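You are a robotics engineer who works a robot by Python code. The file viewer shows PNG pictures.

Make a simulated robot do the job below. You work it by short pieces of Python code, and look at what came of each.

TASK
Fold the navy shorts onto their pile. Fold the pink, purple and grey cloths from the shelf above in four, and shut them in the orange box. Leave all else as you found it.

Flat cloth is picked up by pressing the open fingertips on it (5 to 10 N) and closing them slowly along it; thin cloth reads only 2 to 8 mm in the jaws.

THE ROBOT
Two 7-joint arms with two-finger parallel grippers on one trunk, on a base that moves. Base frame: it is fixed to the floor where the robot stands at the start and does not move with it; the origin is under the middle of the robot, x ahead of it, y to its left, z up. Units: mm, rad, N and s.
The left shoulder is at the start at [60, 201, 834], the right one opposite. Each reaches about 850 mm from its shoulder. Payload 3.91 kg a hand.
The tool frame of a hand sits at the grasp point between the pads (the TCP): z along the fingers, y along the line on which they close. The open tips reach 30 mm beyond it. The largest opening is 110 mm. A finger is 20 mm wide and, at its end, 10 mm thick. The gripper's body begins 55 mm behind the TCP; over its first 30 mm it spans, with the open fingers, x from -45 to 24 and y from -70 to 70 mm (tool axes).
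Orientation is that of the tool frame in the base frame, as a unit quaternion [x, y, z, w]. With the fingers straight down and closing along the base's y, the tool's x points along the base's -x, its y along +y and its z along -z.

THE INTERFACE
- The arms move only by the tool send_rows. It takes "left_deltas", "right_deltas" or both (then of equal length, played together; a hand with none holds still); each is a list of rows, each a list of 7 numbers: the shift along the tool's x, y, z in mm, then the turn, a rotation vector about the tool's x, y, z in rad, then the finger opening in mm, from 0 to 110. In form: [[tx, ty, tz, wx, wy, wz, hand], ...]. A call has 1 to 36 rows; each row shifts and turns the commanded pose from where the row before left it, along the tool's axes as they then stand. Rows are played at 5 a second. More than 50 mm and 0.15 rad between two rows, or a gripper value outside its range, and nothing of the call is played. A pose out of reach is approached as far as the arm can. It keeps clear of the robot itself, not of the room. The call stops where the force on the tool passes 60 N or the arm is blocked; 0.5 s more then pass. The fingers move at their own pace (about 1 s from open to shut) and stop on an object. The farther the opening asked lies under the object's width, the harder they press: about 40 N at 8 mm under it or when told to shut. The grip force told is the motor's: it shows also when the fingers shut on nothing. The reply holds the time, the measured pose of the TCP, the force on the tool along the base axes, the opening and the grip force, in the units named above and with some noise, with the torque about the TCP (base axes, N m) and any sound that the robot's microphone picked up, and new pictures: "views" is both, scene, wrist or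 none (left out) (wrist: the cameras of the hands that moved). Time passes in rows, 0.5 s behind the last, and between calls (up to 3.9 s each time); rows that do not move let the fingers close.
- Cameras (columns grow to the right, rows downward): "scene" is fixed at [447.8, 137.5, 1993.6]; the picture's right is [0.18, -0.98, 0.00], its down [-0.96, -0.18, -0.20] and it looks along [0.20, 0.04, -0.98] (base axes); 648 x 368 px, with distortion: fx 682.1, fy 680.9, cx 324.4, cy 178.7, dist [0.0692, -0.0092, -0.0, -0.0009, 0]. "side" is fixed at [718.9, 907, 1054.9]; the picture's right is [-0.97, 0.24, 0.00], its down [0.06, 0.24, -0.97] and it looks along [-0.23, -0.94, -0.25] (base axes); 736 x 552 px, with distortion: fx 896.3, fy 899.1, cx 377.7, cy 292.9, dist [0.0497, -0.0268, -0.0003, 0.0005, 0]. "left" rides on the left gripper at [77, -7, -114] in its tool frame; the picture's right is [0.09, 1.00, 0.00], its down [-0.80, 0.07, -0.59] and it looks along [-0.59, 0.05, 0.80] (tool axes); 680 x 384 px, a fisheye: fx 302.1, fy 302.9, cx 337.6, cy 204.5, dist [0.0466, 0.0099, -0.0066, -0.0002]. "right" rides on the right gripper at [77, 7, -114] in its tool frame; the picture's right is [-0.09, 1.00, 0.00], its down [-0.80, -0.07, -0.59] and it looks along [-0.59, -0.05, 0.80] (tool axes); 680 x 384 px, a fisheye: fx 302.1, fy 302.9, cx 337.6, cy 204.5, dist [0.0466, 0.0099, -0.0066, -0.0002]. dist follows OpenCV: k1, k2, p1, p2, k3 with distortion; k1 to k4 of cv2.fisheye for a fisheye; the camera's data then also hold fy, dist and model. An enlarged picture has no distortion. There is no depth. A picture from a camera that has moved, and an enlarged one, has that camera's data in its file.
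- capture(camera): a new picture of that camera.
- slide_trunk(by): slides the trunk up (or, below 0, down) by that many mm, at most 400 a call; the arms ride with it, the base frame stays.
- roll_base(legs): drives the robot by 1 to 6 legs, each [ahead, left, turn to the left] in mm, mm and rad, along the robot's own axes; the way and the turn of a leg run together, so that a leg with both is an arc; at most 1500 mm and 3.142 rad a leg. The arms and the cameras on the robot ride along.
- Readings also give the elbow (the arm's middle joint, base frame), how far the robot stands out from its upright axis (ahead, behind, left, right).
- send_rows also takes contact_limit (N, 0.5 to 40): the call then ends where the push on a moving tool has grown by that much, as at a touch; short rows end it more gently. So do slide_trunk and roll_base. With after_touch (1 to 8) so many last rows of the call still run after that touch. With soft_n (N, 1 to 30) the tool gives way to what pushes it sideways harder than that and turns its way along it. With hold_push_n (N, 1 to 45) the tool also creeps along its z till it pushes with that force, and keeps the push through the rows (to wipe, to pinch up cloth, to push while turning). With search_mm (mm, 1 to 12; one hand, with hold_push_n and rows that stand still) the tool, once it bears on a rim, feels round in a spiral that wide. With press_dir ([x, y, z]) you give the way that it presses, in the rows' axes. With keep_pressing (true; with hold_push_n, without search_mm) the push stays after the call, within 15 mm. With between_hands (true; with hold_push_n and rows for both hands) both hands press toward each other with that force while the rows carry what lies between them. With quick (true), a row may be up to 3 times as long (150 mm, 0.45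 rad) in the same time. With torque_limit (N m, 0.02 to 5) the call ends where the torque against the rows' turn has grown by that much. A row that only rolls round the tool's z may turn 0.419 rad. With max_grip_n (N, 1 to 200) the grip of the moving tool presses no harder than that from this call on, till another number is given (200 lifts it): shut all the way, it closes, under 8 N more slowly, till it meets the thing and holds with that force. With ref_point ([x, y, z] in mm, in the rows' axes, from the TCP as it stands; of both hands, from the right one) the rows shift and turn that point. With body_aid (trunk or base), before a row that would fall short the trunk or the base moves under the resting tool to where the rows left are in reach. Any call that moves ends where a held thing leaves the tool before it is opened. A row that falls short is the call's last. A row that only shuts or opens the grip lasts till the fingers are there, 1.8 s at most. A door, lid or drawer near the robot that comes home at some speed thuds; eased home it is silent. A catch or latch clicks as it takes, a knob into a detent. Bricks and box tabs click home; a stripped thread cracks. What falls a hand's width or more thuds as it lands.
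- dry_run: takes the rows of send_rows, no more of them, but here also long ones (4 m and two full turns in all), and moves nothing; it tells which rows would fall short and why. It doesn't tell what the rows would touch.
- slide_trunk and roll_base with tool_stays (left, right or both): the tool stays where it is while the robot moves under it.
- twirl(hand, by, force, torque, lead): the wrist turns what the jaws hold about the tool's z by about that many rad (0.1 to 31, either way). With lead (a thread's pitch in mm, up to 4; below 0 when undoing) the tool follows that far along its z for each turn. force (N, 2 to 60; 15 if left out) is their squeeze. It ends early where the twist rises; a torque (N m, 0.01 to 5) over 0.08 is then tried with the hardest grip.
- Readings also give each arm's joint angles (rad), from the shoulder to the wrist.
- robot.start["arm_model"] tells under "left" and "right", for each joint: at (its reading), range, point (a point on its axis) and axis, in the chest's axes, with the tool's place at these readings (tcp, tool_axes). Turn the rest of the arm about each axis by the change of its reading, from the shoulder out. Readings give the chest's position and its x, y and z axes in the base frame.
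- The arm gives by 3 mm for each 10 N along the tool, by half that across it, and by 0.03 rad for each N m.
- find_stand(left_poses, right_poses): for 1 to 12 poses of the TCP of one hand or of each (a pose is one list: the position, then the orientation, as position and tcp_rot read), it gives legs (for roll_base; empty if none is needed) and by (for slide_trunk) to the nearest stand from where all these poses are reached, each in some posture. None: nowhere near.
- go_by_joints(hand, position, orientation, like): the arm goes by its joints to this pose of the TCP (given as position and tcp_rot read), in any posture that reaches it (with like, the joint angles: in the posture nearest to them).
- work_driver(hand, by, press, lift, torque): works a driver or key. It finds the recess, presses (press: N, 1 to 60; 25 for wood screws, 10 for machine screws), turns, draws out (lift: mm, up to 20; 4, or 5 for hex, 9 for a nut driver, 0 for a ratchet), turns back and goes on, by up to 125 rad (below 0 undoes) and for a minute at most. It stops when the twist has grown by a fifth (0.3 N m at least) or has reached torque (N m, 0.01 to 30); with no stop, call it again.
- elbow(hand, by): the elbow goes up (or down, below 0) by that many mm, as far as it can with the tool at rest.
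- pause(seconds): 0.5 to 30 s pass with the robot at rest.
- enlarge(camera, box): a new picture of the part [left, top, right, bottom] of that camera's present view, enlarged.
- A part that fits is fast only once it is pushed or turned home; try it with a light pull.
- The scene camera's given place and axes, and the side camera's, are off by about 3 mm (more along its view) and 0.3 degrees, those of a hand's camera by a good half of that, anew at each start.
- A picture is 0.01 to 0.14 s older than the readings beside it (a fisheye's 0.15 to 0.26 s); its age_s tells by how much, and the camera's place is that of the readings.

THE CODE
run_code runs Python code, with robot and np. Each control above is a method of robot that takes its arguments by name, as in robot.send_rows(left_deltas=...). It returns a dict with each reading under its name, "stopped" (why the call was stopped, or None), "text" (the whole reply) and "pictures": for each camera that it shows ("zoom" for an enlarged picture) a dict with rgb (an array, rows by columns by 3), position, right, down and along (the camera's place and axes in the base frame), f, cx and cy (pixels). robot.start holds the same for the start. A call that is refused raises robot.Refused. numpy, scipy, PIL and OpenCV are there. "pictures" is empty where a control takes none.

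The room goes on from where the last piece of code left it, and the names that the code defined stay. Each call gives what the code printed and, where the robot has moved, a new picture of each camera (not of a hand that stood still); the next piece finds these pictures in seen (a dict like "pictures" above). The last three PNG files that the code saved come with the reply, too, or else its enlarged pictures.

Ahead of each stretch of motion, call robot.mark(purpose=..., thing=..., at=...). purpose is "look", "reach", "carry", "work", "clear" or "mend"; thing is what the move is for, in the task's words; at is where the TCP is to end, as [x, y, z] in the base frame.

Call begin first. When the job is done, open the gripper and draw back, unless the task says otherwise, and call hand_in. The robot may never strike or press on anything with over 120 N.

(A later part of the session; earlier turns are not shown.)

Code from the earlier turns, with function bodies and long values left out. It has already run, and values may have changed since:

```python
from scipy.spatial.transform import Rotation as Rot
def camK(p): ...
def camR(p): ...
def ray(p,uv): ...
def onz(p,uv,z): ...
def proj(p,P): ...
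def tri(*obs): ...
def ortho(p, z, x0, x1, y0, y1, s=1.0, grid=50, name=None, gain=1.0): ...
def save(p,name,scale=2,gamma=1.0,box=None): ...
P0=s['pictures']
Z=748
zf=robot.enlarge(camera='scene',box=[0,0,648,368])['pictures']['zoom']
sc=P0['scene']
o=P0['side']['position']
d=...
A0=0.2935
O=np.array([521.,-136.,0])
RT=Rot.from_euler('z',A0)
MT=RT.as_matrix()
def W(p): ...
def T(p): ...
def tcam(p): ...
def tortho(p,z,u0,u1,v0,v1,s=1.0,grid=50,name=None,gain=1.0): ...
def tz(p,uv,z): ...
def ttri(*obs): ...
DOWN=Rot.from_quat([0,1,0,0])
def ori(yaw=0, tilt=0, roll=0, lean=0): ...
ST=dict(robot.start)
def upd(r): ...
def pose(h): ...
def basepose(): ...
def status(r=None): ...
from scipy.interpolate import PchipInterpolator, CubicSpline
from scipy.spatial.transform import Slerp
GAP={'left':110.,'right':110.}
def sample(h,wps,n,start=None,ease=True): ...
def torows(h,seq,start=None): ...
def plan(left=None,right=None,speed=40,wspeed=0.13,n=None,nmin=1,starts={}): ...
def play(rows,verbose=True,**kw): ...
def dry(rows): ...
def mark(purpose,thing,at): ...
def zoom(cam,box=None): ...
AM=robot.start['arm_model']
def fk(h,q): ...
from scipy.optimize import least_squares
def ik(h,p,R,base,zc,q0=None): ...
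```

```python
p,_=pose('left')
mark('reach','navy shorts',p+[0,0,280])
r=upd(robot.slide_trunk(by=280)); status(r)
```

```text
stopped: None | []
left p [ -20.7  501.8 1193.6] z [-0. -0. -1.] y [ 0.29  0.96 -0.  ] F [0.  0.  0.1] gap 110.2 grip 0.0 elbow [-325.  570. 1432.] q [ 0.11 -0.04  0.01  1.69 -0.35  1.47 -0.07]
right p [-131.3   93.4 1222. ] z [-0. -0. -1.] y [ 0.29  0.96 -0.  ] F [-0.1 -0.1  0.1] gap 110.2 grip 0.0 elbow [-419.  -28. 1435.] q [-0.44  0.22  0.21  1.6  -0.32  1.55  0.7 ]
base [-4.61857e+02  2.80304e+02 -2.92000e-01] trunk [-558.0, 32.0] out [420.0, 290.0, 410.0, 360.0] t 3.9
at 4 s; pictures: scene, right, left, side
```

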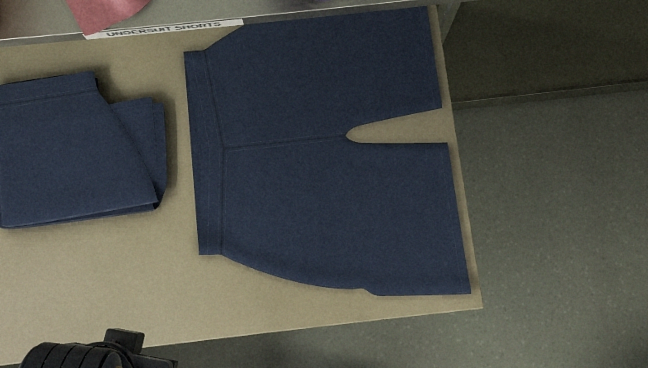

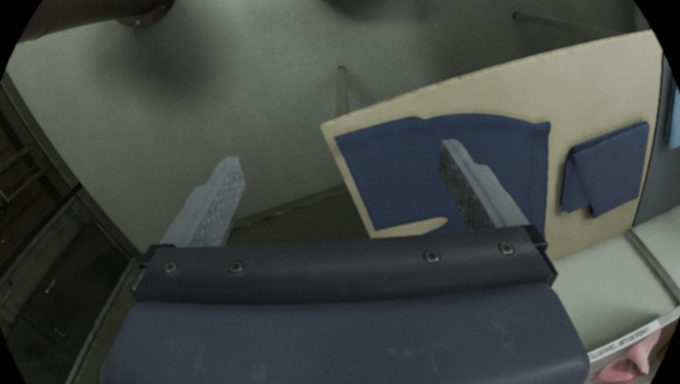

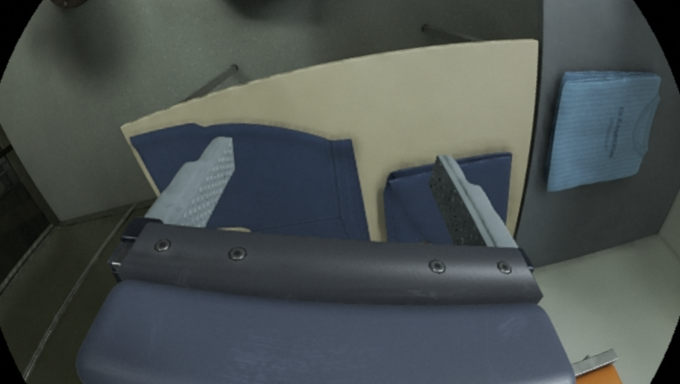

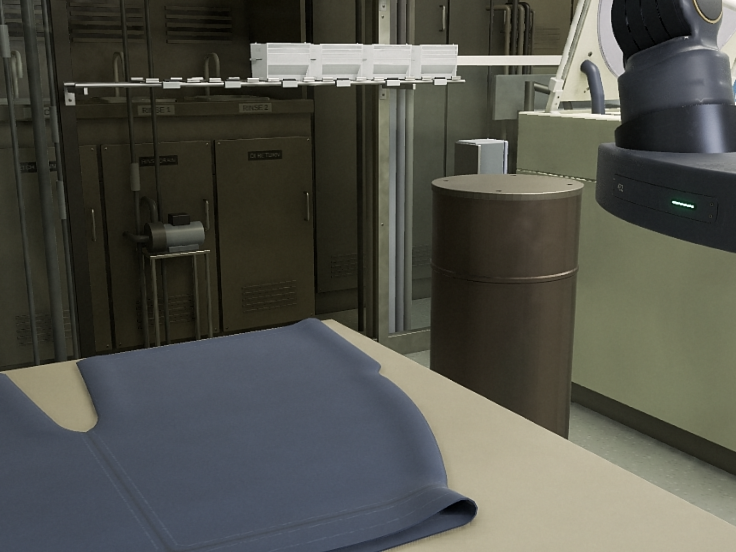

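```python
P1=dict(seen)
a=zoom('right',[560,280,680,384]); b=zoom('right',[530,100,680,260]); c=zoom('left',[500,270,680,384])
print('chest led',ttri((P0['side'],(662,449)),(P0['side'],(662,449.1))) if 0 else '')
# LED seen at two trunk heights
q=dict(P1['side']); q['position']=P1['side']['position']-[0,0,279]
print('led',tri((P0['side'],(662,449)),(q,(683,205))))
print('label left',ttri((P1['scene'],(83,35)),(P1['right'],(660,321))))
print('pink tip',ttri((P1['scene'],(84,35)),(P1['right'],(660,328))))
```

```text
chest led 
led (array([180.9,  60. , 626.9]), [0.2, 0.2])
label left (array([ 393.4,  549.3, 1178.7]), [3.8, 3.8])
pink tip (array([ 389. ,  541.2, 1191.9]), [0.5, 0.5])
at 4 s; pictures: 016_zoom.png, 017_zoom.png, 018_zoom.png
```

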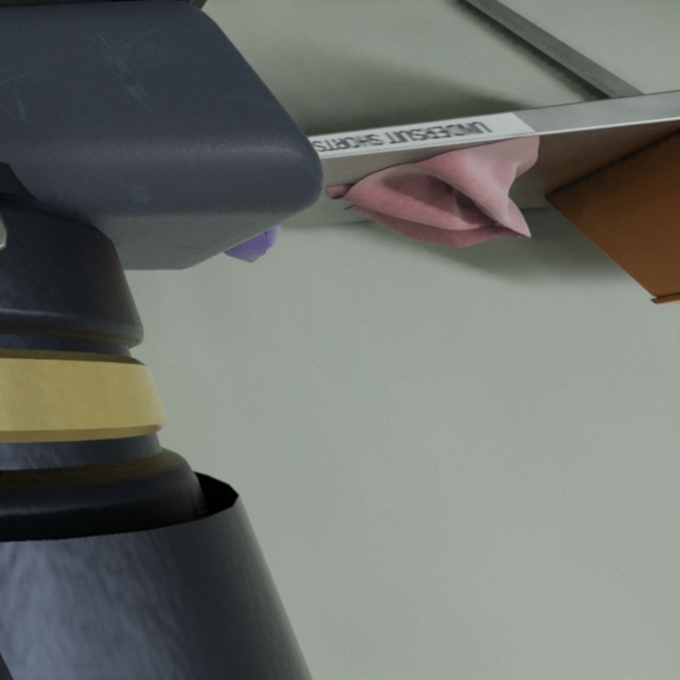

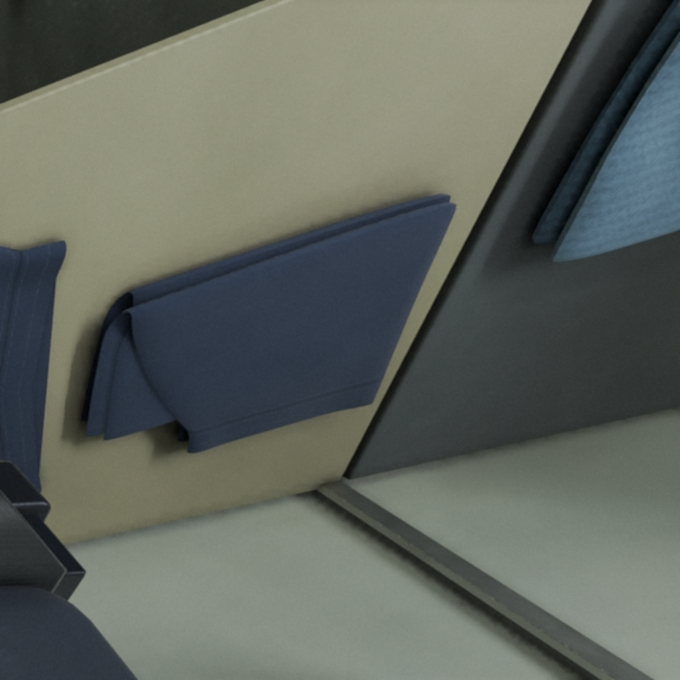

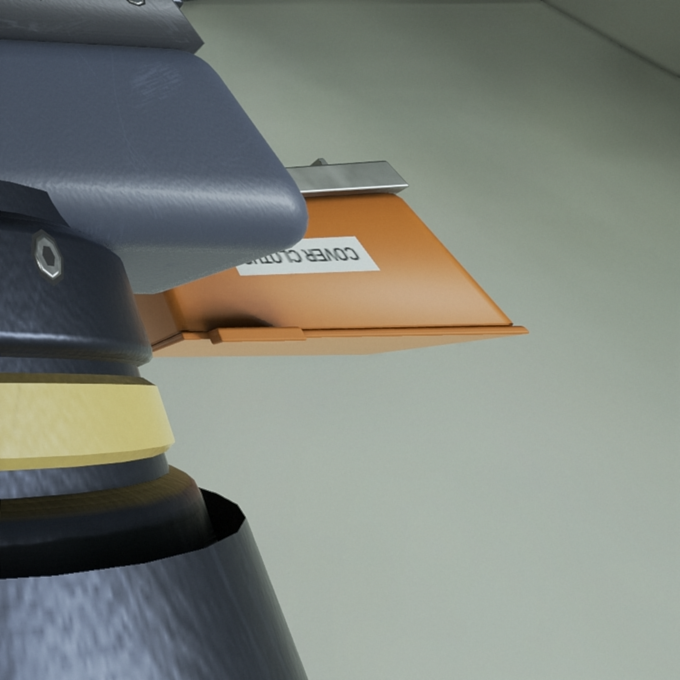

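```python
ZA,ZB,ZC=a,b,c
s1=zoom('scene',[0,0,170,40]); s2=zoom('scene',[0,50,240,260])
print('label left bottom',ttri((s1,(327,204)),(ZA,(513,113))))
print('label left top',ttri((s1,(311,183)),(ZA,(536,133))))
print('pink tip',ttri((s1,(321,189)),(ZA,(539,136))))
print('pile top fold L',ttri((s2,(22,309)),(ZB,(456,204))))
print('pile top fold R',ttri((s2,(295,269)),(ZB,(131,312))))
print('pile waist R',ttri((s2,(183,39)),(ZB,(188,452))))
print('pile waist L',ttri((s2,(1,66)),(ZB,(373,404))))
print('pile hem top R',ttri((s2,(283,85)),(ZB,(104,439))))
print('pile hem low R',ttri((s2,(303,95)),(ZB,(86,435))))
print('table far left',tz(ZB,(343,478),748),'bracket foot',tz(ZB,(315,490),748))
print('shelf left front top',tz(ZC,(408,186),1188),'box bottom left', tz(ZC,(400,196),1188),tz(ZC,(170,290),1188))
print('box right bottom',tz(ZA,(547,197),1188))
d=zoom('left',[150,0,400,60]); e=zoom('right',[250,0,500,60]); f=zoom('left',[0,260,120,384])
```

```text
label left bottom (array([ 391.2,  545.3, 1172.8]), [1.6, 1.6])
label left top (array([ 391.1,  544.4, 1190. ]), [1.3, 1.3])
pink tip (array([ 386.8,  540.4, 1193.5]), [1.6, 1.6])
pile top fold L (array([238.4, 831. , 783.5]), [1.2, 1.2])
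pile top fold R (array([248.2, 554.8, 787.1]), [1.6, 1.6])
pile waist R (array([509.4, 660.3, 779.1]), [2.6, 2.6])
pile waist L (array([499.1, 849.8, 783. ]), [1.8, 1.8])
pile hem top R (array([448.3, 558.6, 775.5]), [2.3, 2.3])
pile hem low R (array([436.3, 539. , 771.9]), [2.2, 2.2])
table far left [[685.5 908.5 748. ]] bracket foot [[699.3 879.3 748. ]]
shelf left front top [[ 395.7  893.2 1188. ]] box bottom left [[ 426.   902.1 1188. ]] [[ 920.2  786.4 1188. ]]
box right bottom [[ 659.6  678.7 1188. ]]
at 4 s; pictures: 021_zoom.png, 022_zoom.png, 023_zoom.png
```

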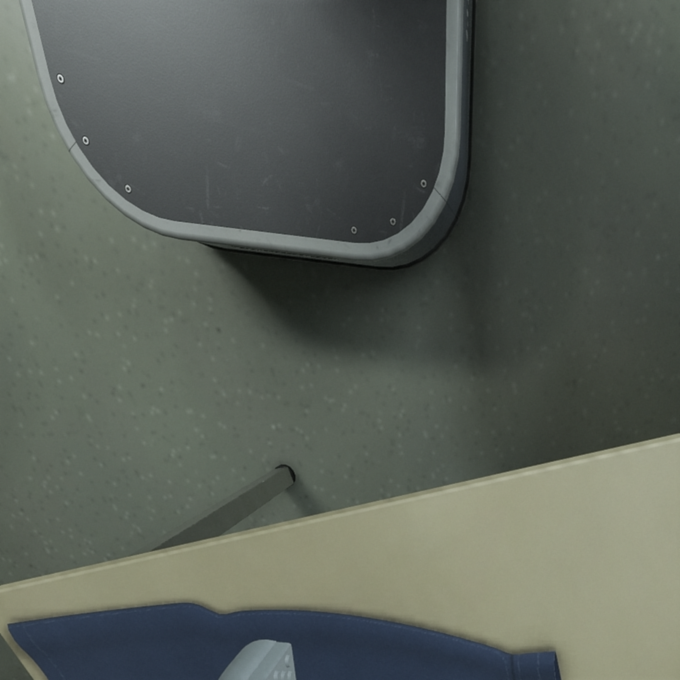

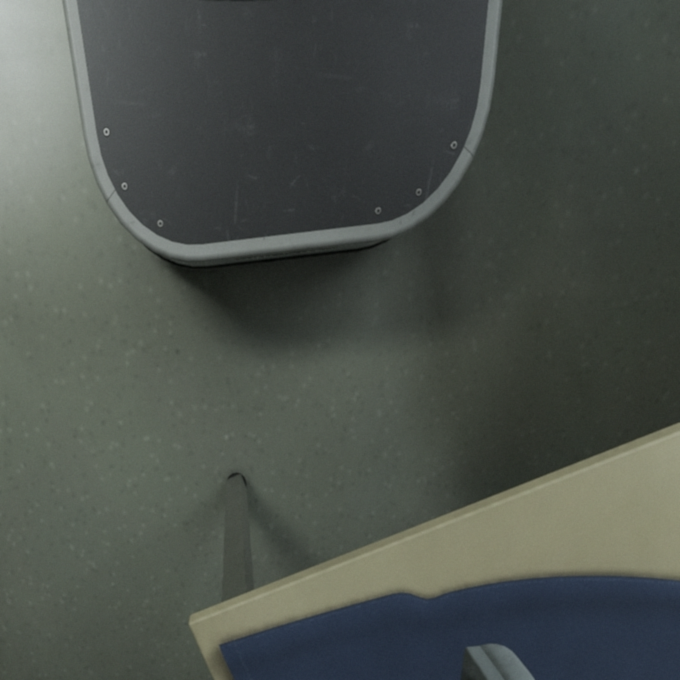

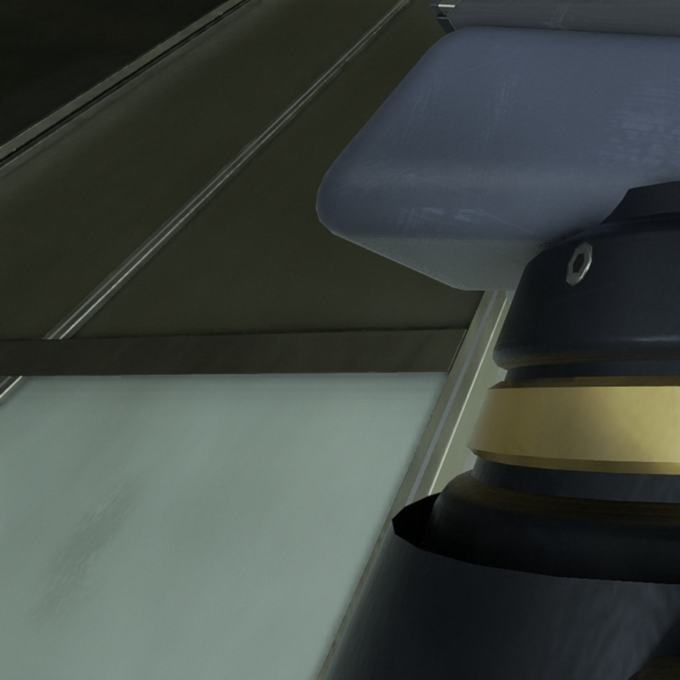

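```python
print(tri((d,(353,230)),(e,(378,211))),tri((d,(128,189)),(e,(160,223))),tri((d,(423,184)),(e,(454,145))))
zb=tri((d,(353,230)),(e,(378,211)))[0][2]
print(onz(e,[(280,258),(75,50),(497,50),(95,165),(470,160),(200,265),(380,240)],zb).round(0))
for uv in [(597,198),(600,145),(650,232),(735,252),(735,170)]:
    dd=ray(P1['side'],uv)[0]; o=P1['side']['position']
    print(uv,[ (o+dd*(y-o[1])/dd[1]).round(0) for y in (250,150,50,-50,-150)])
zc=ST['chest position'][2]; print(zc)
for bu in (-250,-200,-160,-120):
  for tilt in (0,30,45,60):
    out=[]
    for h,p in (('right',[645,40,775]),('left',[530,478,775]),('right',[45,40,775]),('left',[165,478,775])):
        q,e_,pts=ik(h,p,ori(0,tilt if p[0]>300 else 0),(bu,300,0),zc)
        out.append(round(e_))
    print(bu,tilt,out)
```

```text
(array([208.6, 112.5, 267. ]), [2.9, 2.9]) (array([ 195.5, -154.1,  264.1]), [3.3, 3.3]) (array([158.6, 198.3, 266.1]), [2.2, 2.2])
[[ 245.   -8.  267.]
 [  48. -226.  267.]
 [  89.  236.  267.]
 [ 141. -223.  267.]
 [ 175.  218.  267.]
 [ 243. -109.  267.]
 [ 239.  116.  267.]]
(597, 198) [array([379., 250., 948.]), array([327., 150., 932.]), array([275.,  50., 915.]), array([223., -50., 899.]), array([ 172., -150.,  883.])]
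(600, 145) [array([379., 250., 990.]), array([327., 150., 980.]), array([276.,  50., 970.]), array([224., -50., 960.]), array([ 172., -150.,  950.])]
(650, 232) [array([329., 250., 918.]), array([270., 150., 897.]), array([211.,  50., 876.]), array([152., -50., 856.]), array([  92., -150.,  835.])]
(735, 252) [array([249., 250., 897.]), array([177., 150., 873.]), array([106.,  50., 849.]), array([ 34., -50., 825.]), array([ -38., -150.,  801.])]
(735, 170) [array([257., 250., 966.]), array([186., 150., 953.]), array([116.,  50., 940.]), array([ 46., -50., 926.]), array([ -25., -150.,  913.])]
1113.9
-250 0 [167, 70, 0, 0]
-250 30 [94, 0, 0, 0]
-250 45 [67, 0, 0, 0]
-250 60 [52, 0, 0, 0]
-200 0 [126, 29, 0, 0]
-200 30 [50, 0, 0, 0]
-200 45 [22, 0, 0, 0]
-200 60 [6, 0, 0, 0]
-160 0 [92, 0, 0, 0]
-160 30 [15, 0, 0, 0]
-160 45 [0, 0, 0, 0]
-160 60 [0, 0, 0, 0]
-120 0 [60, 0, 0, 0]
-120 30 [0, 0, 0, 0]
-120 45 [0, 0, 0, 0]
-120 60 [0, 0, 0, 0]
at 4 s; pictures: none, as the robot has not moved
```

```python
def leg(u,v,hd,b=None):
    bu,bv,ba=b or basepose(); th=np.radians(hd)-ba
    d=Rot.from_euler('z',-(ba+th/2)).apply([u-bu,v-bv,0])
    k=1 if abs(th)<1e-6 else (th/2)/np.sin(th/2)
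    return [float(d[0]*k),float(d[1]*k),float(th)]
def ride(h,u,v,hd):
    bu,bv,ba=basepose(); p,_=pose(h)
    return Rot.from_euler('z',np.radians(hd)-ba).apply(p-[bu,bv,0])+[u,v,0]
L=leg(-110,310,15); print(L)
mark('reach','navy shorts',ride('right',-110,310,15))
r=upd(robot.roll_base(legs=[[x*0.5 for x in L]])); status(r)
```

```text
[355.8986631730187, 35.5468631304979, 0.5542993877991493]
stopped: None | []
left p [  83.5  600.7 1194.9] z [-0. -0. -1.] y [ 0.02  1.   -0.  ] F [0. 0. 0.] gap 110.2 grip 0.0 elbow [-228.  585. 1432.] q [ 0.11 -0.04  0.01  1.68 -0.35  1.47 -0.07]
right p [  86.3  177.7 1221.8] z [-0. -0. -1.] y [ 0.02  1.   -0.  ] F [ 0.3 -0.2  0. ] gap 110.2 grip 0.1 elbow [-160.  -17. 1435.] q [-0.44  0.22  0.21  1.6  -0.32  1.55  0.7 ]
base [-2.82043e+02  2.71402e+02 -1.40000e-02] trunk [-558.0, 32.0] out [420.0, 290.0, 410.0, 360.0] t 5.8
at 6 s; pictures: scene, right, left, side
```

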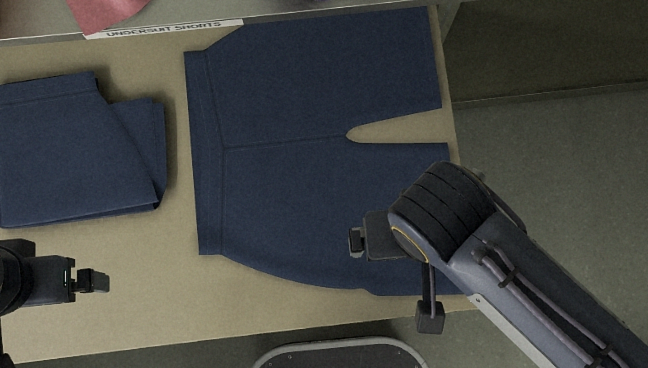

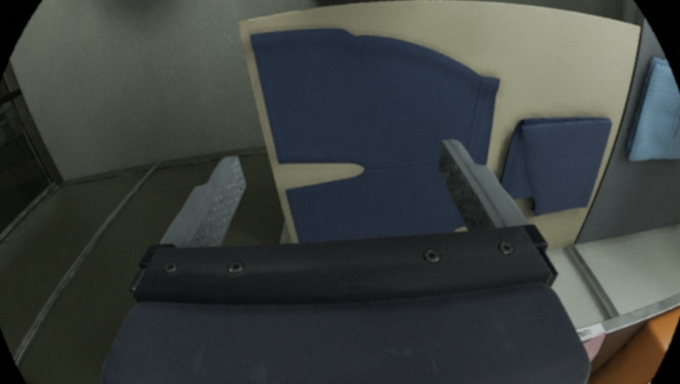

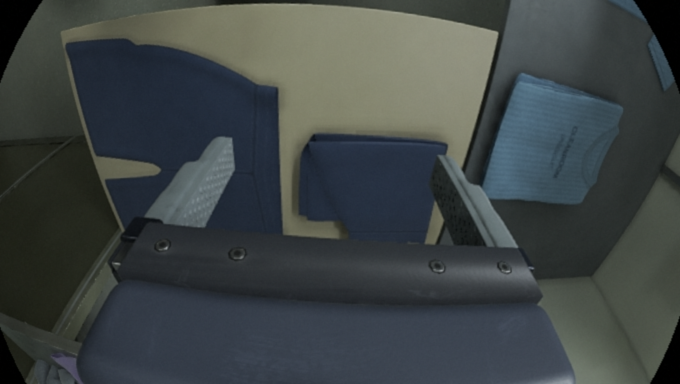

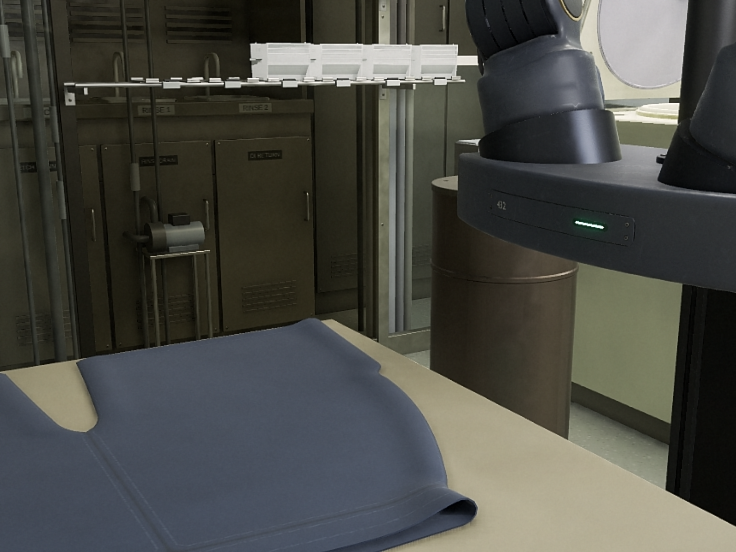

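```python
P2=dict(seen)
sd=tcam(P2['side']); bu,bv,ba=basepose()
for uv in [(668,470),(683,290),(458,215),(735,290)]:
    dd=ray(sd,uv)[0]; o=sd['position']
    print(uv,[ (o+dd*(bv+y-o[1])/dd[1]-[bu,bv,0]).round(0) for y in (150,70,0,-70,-150)])
a2=zoom('left',[0,280,130,384]); b2=zoom('right',[560,280,680,384]); c2=zoom('right',[230,140,380,260])
```

```text
(668, 470) [array([160., 150., 692.]), array([ 66.,  70., 637.]), array([-17.,   0., 588.]), array([-99., -70., 539.]), array([-193., -150.,  483.])]
(683, 290) [array([161., 150., 862.]), array([ 67.,  70., 832.]), array([-16.,   0., 806.]), array([-98., -70., 780.]), array([-193., -150.,  750.])]
(458, 215) [array([401., 150., 948.]), array([344.,  70., 932.]), array([294.,   0., 917.]), array([244., -70., 903.]), array([ 187., -150.,  887.])]
(735, 290) [array([ 93., 150., 853.]), array([-12.,  70., 822.]), array([-104.,    0.,  795.]), array([-195.,  -70.,  768.]), array([-300., -150.,  737.])]
at 6 s; pictures: 026_zoom.png, 027_zoom.png, 028_zoom.png
```

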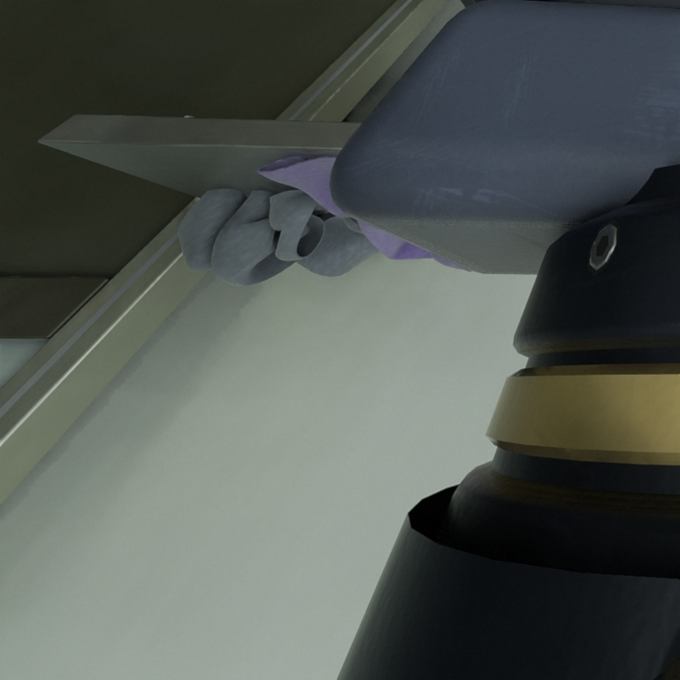

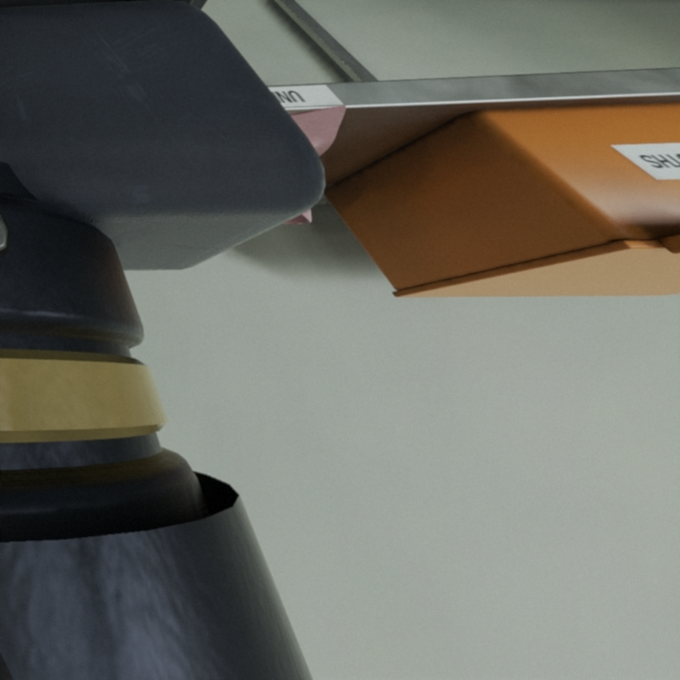

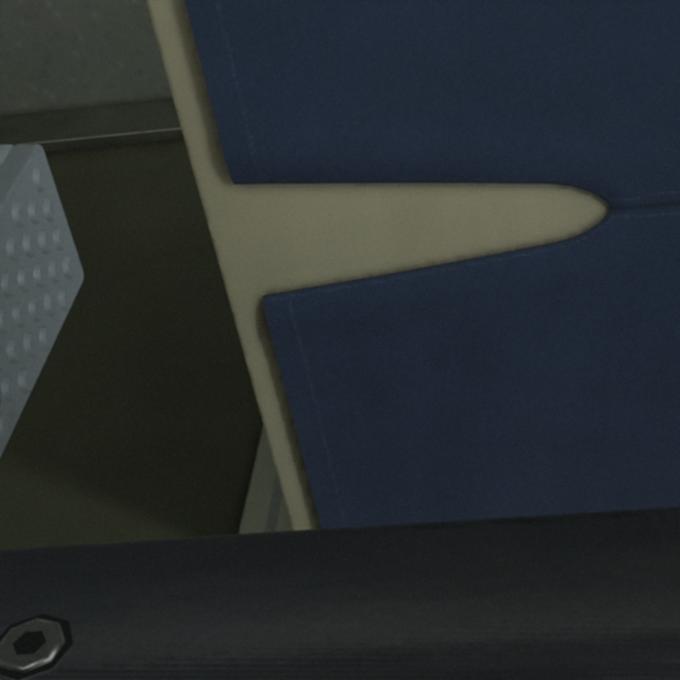

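```python
def plane(p,uv1,uv2):
    p=tcam(p); d=ray(p,[uv1,uv2]); n=np.cross(d[0],d[1]); n/=np.linalg.norm(n); return n,n@p['position']
def cut(p,uv,pl):
    p=tcam(p); d=ray(p,uv); o=p['position']; t=(pl[1]-pl[0]@o)/(d@pl[0]); return (o+d*t[:,None]).round(0)
pl=plane(ZB,(330,487),(640,675))
print('strut L',cut(b2,[(283,0),(363,82)],pl),cut(P2['right'],[(573,249),(611,315)],pl))
print('strut L on v=880',cut(b2,[(283,0),(363,82)],(np.array([0,1,0]),880)),cut(ZB,[(330,487),(640,675)],(np.array([0,1,0]),880)))
print('stub R',ttri((a2,(188,117)),(P2['scene'],(433,5))), 'on u=400',cut(a2,[(188,117)],(np.array([1,0,0]),400)),cut(ZC,[(320,160)],(np.array([1,0,0]),400)))
print('shelf right end',tz(a2,[(39,142),(200,198)],1190))
print('box R back bottom',ttri((ZA,(547,197)),(b2,(326,193))),tz(b2,[(326,193),(474,111)],1190))
print('box R back top',ttri((ZA,(653,300)),(b2,(394,292))))
print('box tab',ttri((ZC,(210,336)),(b2,(660,243))))
print('box front R top',ttri((ZC,(185,335)),(b2,(622,243))))
g=zoom('scene',[410,0,480,40]); h_=zoom('right',[540,220,660,330])
```

```text
strut L [[ 754.  949.  841.]
 [ 850. 1040.  971.]] [[ 681.  882.  772.]
 [ 898. 1081.  936.]]
strut L on v=880 [[ 686.  880.  886.]
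 [ 692.  880. 1040.]] [[ 680.  880.  761.]
 [ 666.  880. 1045.]]
stub R (array([ 391.9,   97.2, 1167.6]), [2.5, 2.5]) on u=400 [[ 400.   83. 1163.]] [[ 400.  842. 1161.]]
shelf right end [[ 384.4   15.9 1190. ]
 [ 529.2   18.8 1190. ]]
box R back bottom (array([ 653. ,  673.5, 1187.8]), [1.6, 1.6]) [[ 637.8  661.1 1190. ]
 [ 410.9  657.2 1190. ]]
box R back top (array([ 646.2,  661.3, 1274.2]), [2.4, 2.4])
box tab (array([ 404.6,  667.2, 1275.8]), [0.2, 0.2])
box front R top (array([ 408.1,  649. , 1274.9]), [0.2, 0.2])
at 6 s; pictures: 029_zoom.png, 030_zoom.png
```

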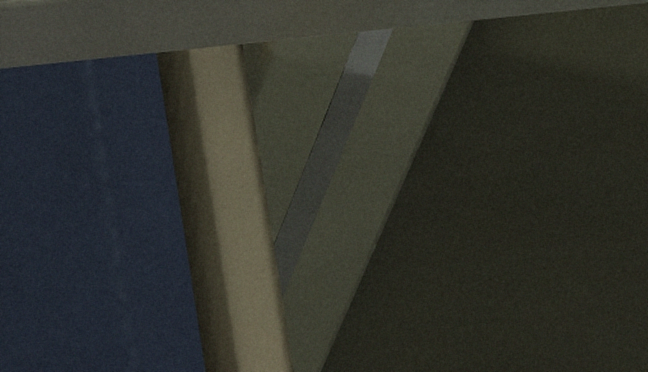

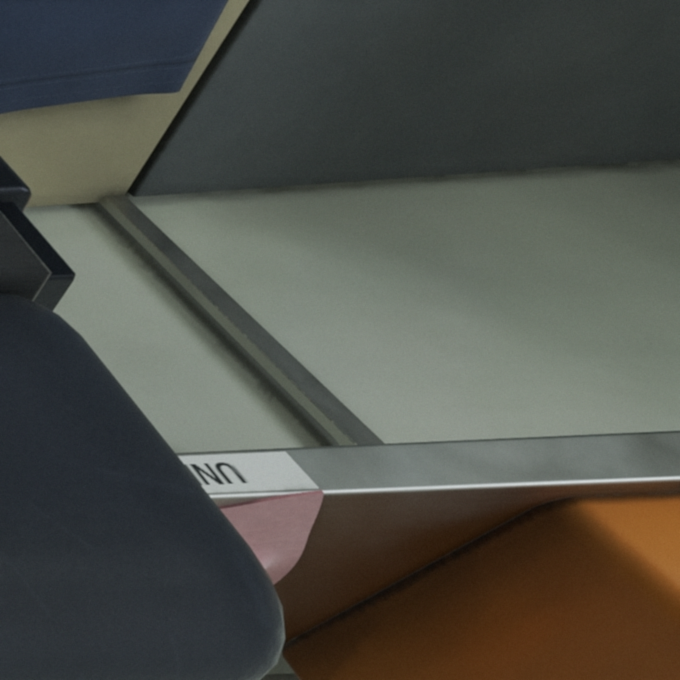

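```python
L=leg(-95,315,14); print(L, ride('right',-95,315,14), ride('left',-95,315,14))
mark('reach','navy shorts',ride('right',-95,315,14))
r=upd(robot.roll_base(legs=[L],contact_limit=None) if 0 else robot.roll_base(legs=[L])); status(r)
```

```text
[191.34241207773198, 21.923062741508797, 0.2588460952792061] [ 285.05756704  318.73439926 1221.8       ] [ 174.03351564  726.92611894 1194.9       ]
stopped: None | []
left p [ 170.5  724.8 1195.1] z [-0. -0. -1.] y [-0.24  0.97 -0.  ] F [-0.1 -0.1  0.1] gap 110.2 grip 0.1 elbow [-126.  629. 1432.] q [ 0.11 -0.04  0.01  1.68 -0.35  1.47 -0.07]
right p [ 282.1  316.6 1221.9] z [-0. -0. -1.] y [-0.23  0.97 -0.  ] F [-0.1  0.1  0.1] gap 110.2 grip 0.0 elbow [  95.   66. 1435.] q [-0.44  0.22  0.21  1.6  -0.32  1.55  0.7 ]
base [-9.56040e+01  3.12419e+02  2.43000e-01] trunk [-558.0, 32.0] out [420.0, 290.0, 410.0, 360.0] t 7.9
at 8 s; pictures: scene, right, left, side
```

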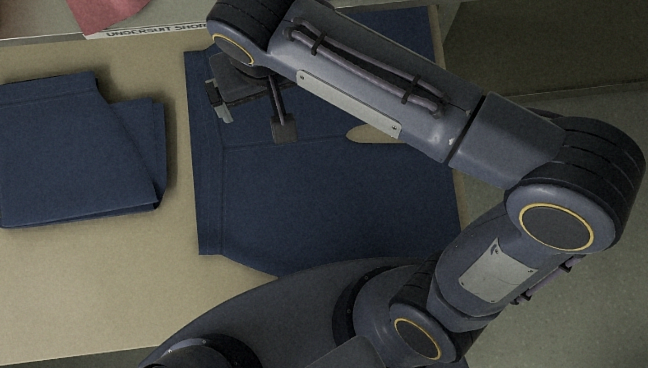

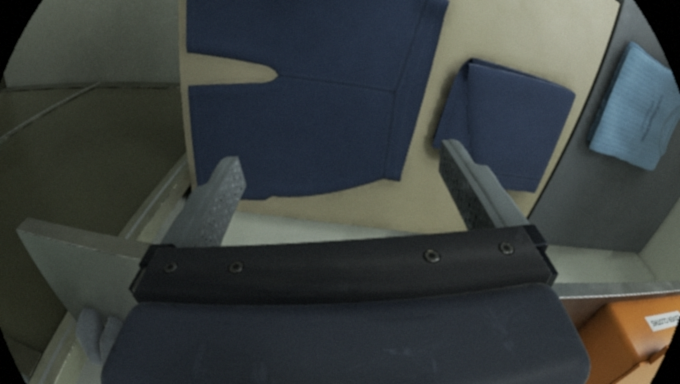

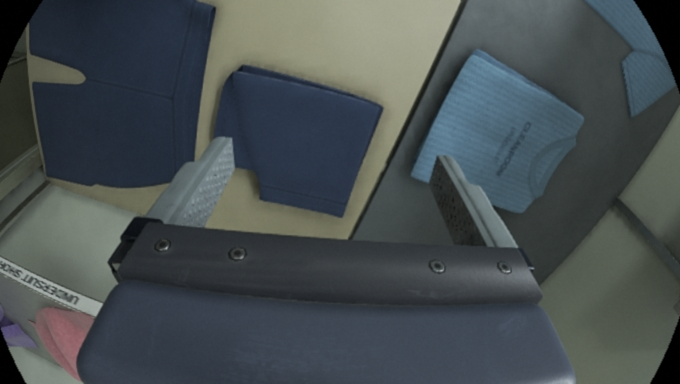

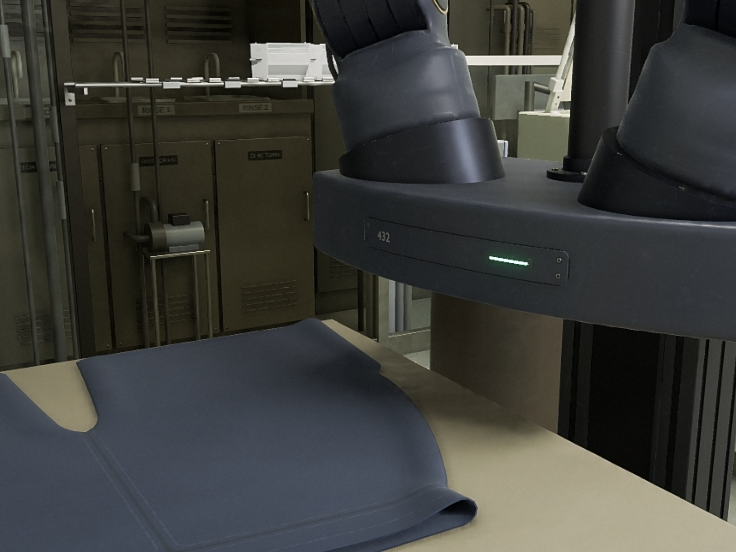

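```python
P3=dict(seen)
a3=zoom('right',[150,130,260,230]); b3=zoom('left',[0,110,130,230]); c3=zoom('left',[130,100,260,220])
tortho(P3['right'],752,250,750,-50,920,1.1,name='a.png',gain=1.4)
tortho(b3,752,400,750,-50,400,2,name='b.png',gain=1.4)
save(a3,'c.png',1,0.7)
```

```text
at 8 s; pictures: a.png, b.png, c.png
```

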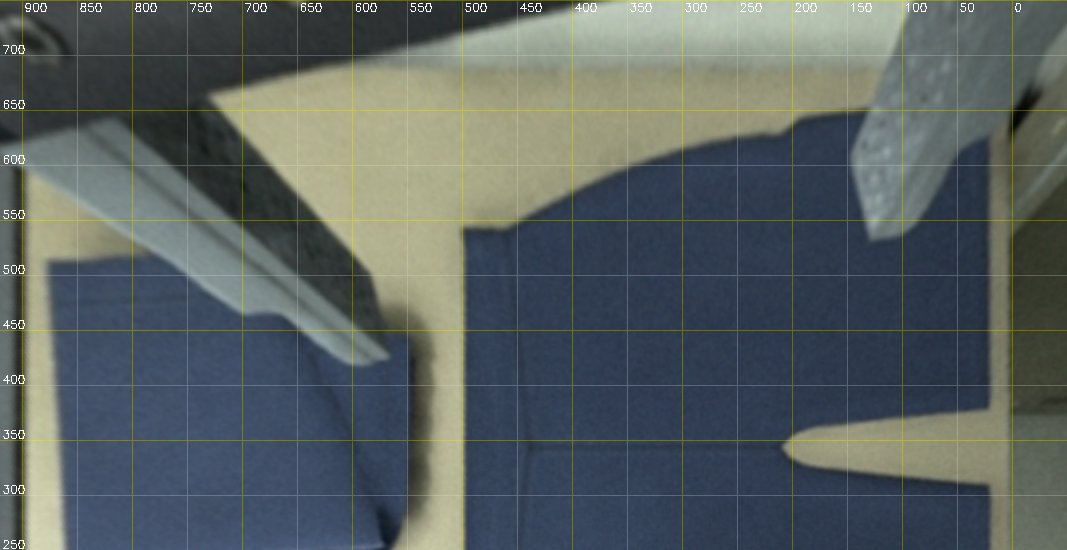

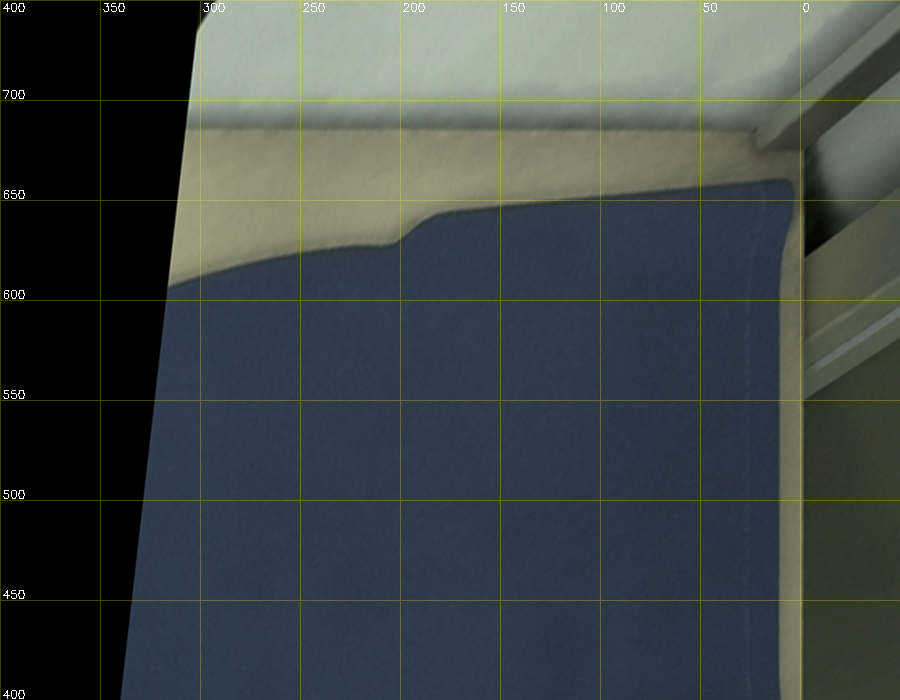

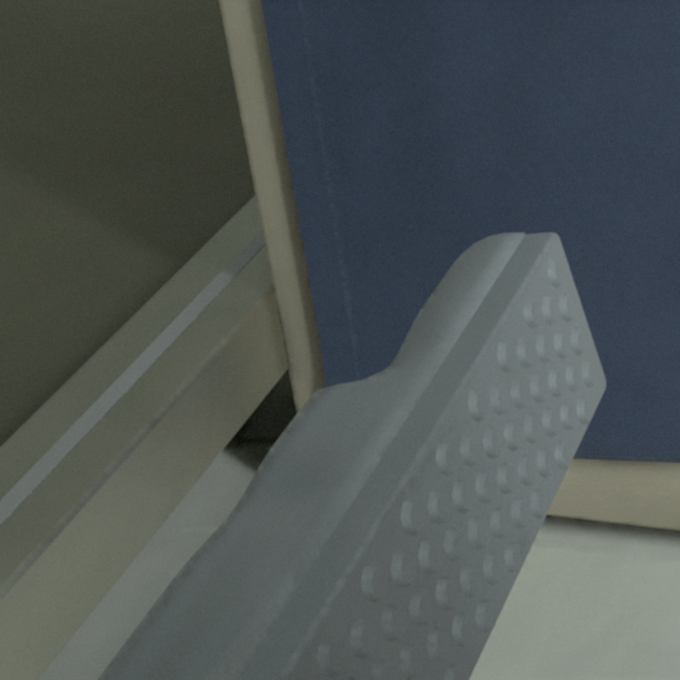

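```python
def az(p,uv):
    p=tcam(p); d=ray(p,uv)[0]; return p['position'][:2], d[:2]/np.linalg.norm(d[:2])
def azP(p,P):
    o=tcam(p)['position'][:2]; d=np.array(P)-o; return o,d/np.linalg.norm(d)
def x2(*L):
    A=np.zeros((2,2));b=np.zeros(2)
    for o,d in L:
        M=np.eye(2)-np.outer(d,d);A+=M;b+=M@o
    return np.linalg.solve(A,b).round(0)
print('outer edge',x2(az(g,(400,190)),az(a3,(130,320))),x2(az(a3,(130,320)),azP(b3,(550,0))),x2(az(g,(400,190)),azP(b3,(550,0))))
print('mid edge',x2(az(a3,(130,450)),azP(b3,(586,0))))
print('inner edge',x2(az(a3,(150,530)),azP(b3,(620,0))))
print('stripe',x2(az(g,(330,150)),az(a3,(130,375))),x2(az(a3,(130,375)),azP(b3,(563,0))))
dd=ray(tcam(P3['right']),[(147,250),(540,230),(135,298),(553,283)])
p,R=pose('right'); o=R.inv().apply(tcam(P3['right'])['position']-p); dt=R.inv().apply(dd)
print((o+dt*((24-o[0])/dt[:,0])[:,None]).round(0))
save(b3,'a.png',1,0.7)
```

```text
outer edge [606. -60.] [564. -22.] [579. -45.]
mid edge [586.  -0.]
inner edge [615.   7.]
stripe [603. -38.] [568.  -8.]
[[ 24. -54. -58.]
 [ 24.  59. -60.]
 [ 24. -49. -76.]
 [ 24.  53. -78.]]
at 8 s; pictures: a.png
```

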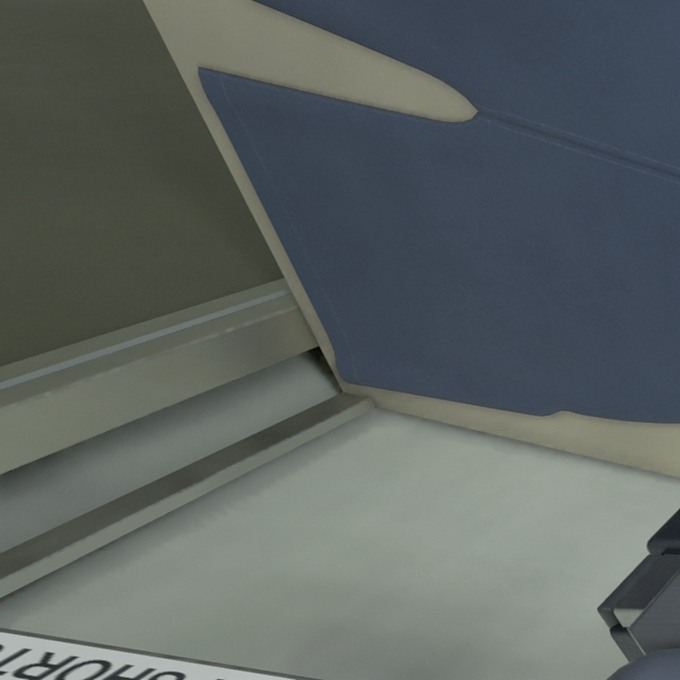

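```python
OBS={'shelf':([388,10,1160],[700,895,1190]),'wall':([688,-100,0],[800,1800,2200]),'post':([588,-70,0],[640,-4,2200]),'part':([610,-1500,0],[640,-60,2200]),
     'box':([402,650,1190],[655,900,1277]),'railR':([672,-2,748],[700,24,1170]),'railL':([672,868,748],[700,895,1170])}
def bdist(P,b):
    return np.linalg.norm(np.maximum(0,np.maximum(np.array(b[0])-P,P-np.array(b[1]))),axis=-1)
def handpts(p,R,g):
    pts=[[x,y,z] for x in(-24,24) for y in(-max(57,g/2+15),0,max(57,g/2+15)) for z in(-55,-85)]+[[-45,y,z] for y in(-22,22) for z in(-55,-95)]
    pts+=[[x,y*(g/2+10),30] for x in(-10,10) for y in(-1,1)]+[[77+a,b,-114+c] for a in(-10,30) for b in(-22,22) for c in(-28,12)]
    return p+R.apply(np.array(pts,float))
def check(h,rows,start=None,q=None,base=None,zc=None,show=False):
    p,R=start or pose(h); q=np.array(ST[h+'_joint angles']) if q is None else q; base=base or basepose(); zc=zc or ST['chest position'][2]
    worst={}; emax=0; lim=9
    for i,r_ in enumerate(rows[h]):
        p=p+R.apply(r_[:3]); R=R*Rot.from_rotvec(r_[3:6])
        q,e_,pts=ik(h,p,R,base,zc,q); emax=max(emax,e_)
        rg=np.array(AM[h]['range']); lim=min(lim,np.min(np.minimum(q-rg[:,0],rg[:,1]-q)))
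        s_=np.linspace(0,1,8)[:,None]
        arm=np.r_[pts[1]+(pts[3]-pts[1])*s_,pts[3]+(pts[5]-pts[3])*s_,pts[5]+(p+R.apply([0,0,-110])-pts[5])*s_]
        rad=np.r_[np.full(16,52),np.linspace(52,36,8)]
        H=handpts(p,R,r_[6])
        for k,b in OBS.items():
            dmin=min((bdist(arm,b)-rad).min(),bdist(H,b).min())
            if dmin<worst.get(k,(1e9,))[0]: worst[k]=(round(dmin),i)
        dt=min((arm[:,2]-rad).min(),H[H.shape[0]-8:,2].min(),H[:16,2].min())-748
        if dt<worst.get('table',(1e9,))[0]: worst['table']=(round(dt),i)
        if show: print(i,p.round(0),pts[3].round(0),pts[5].round(0),q.round(2),round(e_))
    print(h,'ik err',round(emax,1),'joint margin',round(lim,2),{k:v for k,v in worst.items() if v[0]<90},'elbow',pts[3].round(0),'q',q.round(2))
    return q,(p,R)
RG=ori(-60,30)
def tcp_for(c,R):
    # TCP such that the lowest fingertip edge is at c
    xs=10*np.sign(-R.as_matrix()[2,0]) if abs(R.as_matrix()[2,0])>0.08 else 0
    return np.array(c,float)-R.apply([xs,0,30])
gR=tcp_for([636,47,751],RG); gL=tcp_for([522,470,751],RG); print(gR,gL)
rows=plan(right=[(0.45,[330,190,950],ori(-30,20),80),(0.75,[490,90,845],ori(-52,30),60),(1,gR+[-22,8,45],RG,56)],
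          left=[(0.45,[260,620,940],ori(-25,20),80),(0.75,[400,530,850],ori(-50,30),66),(1,gL+[-12,8,50],RG,64)],speed=45)
check('right',rows);check('left',rows);dry(rows)
```

```text
[632.83012702  52.49038106 781.98076211] [518.83012702 475.49038106 781.98076211]
right ik err 0.0 joint margin 0.39 {'shelf': (-52, 18), 'wall': (31, 19), 'post': (25, 19), 'part': (83, 19), 'railR': (39, 19)} elbow [ 332.  111. 1215.] q [ 0.18  1.18 -0.17  1.06 -0.98  0.78  1.73]
left ik err 0.0 joint margin 0.5 {'shelf': (37, 19), 'box': (73, 19)} elbow [ 210.  673. 1173.] q [ 0.16  1.33  0.46  1.1  -0.48  0.66 -1.02]
20 rows: every row is in reach
at 8 s; pictures: scene, side
```

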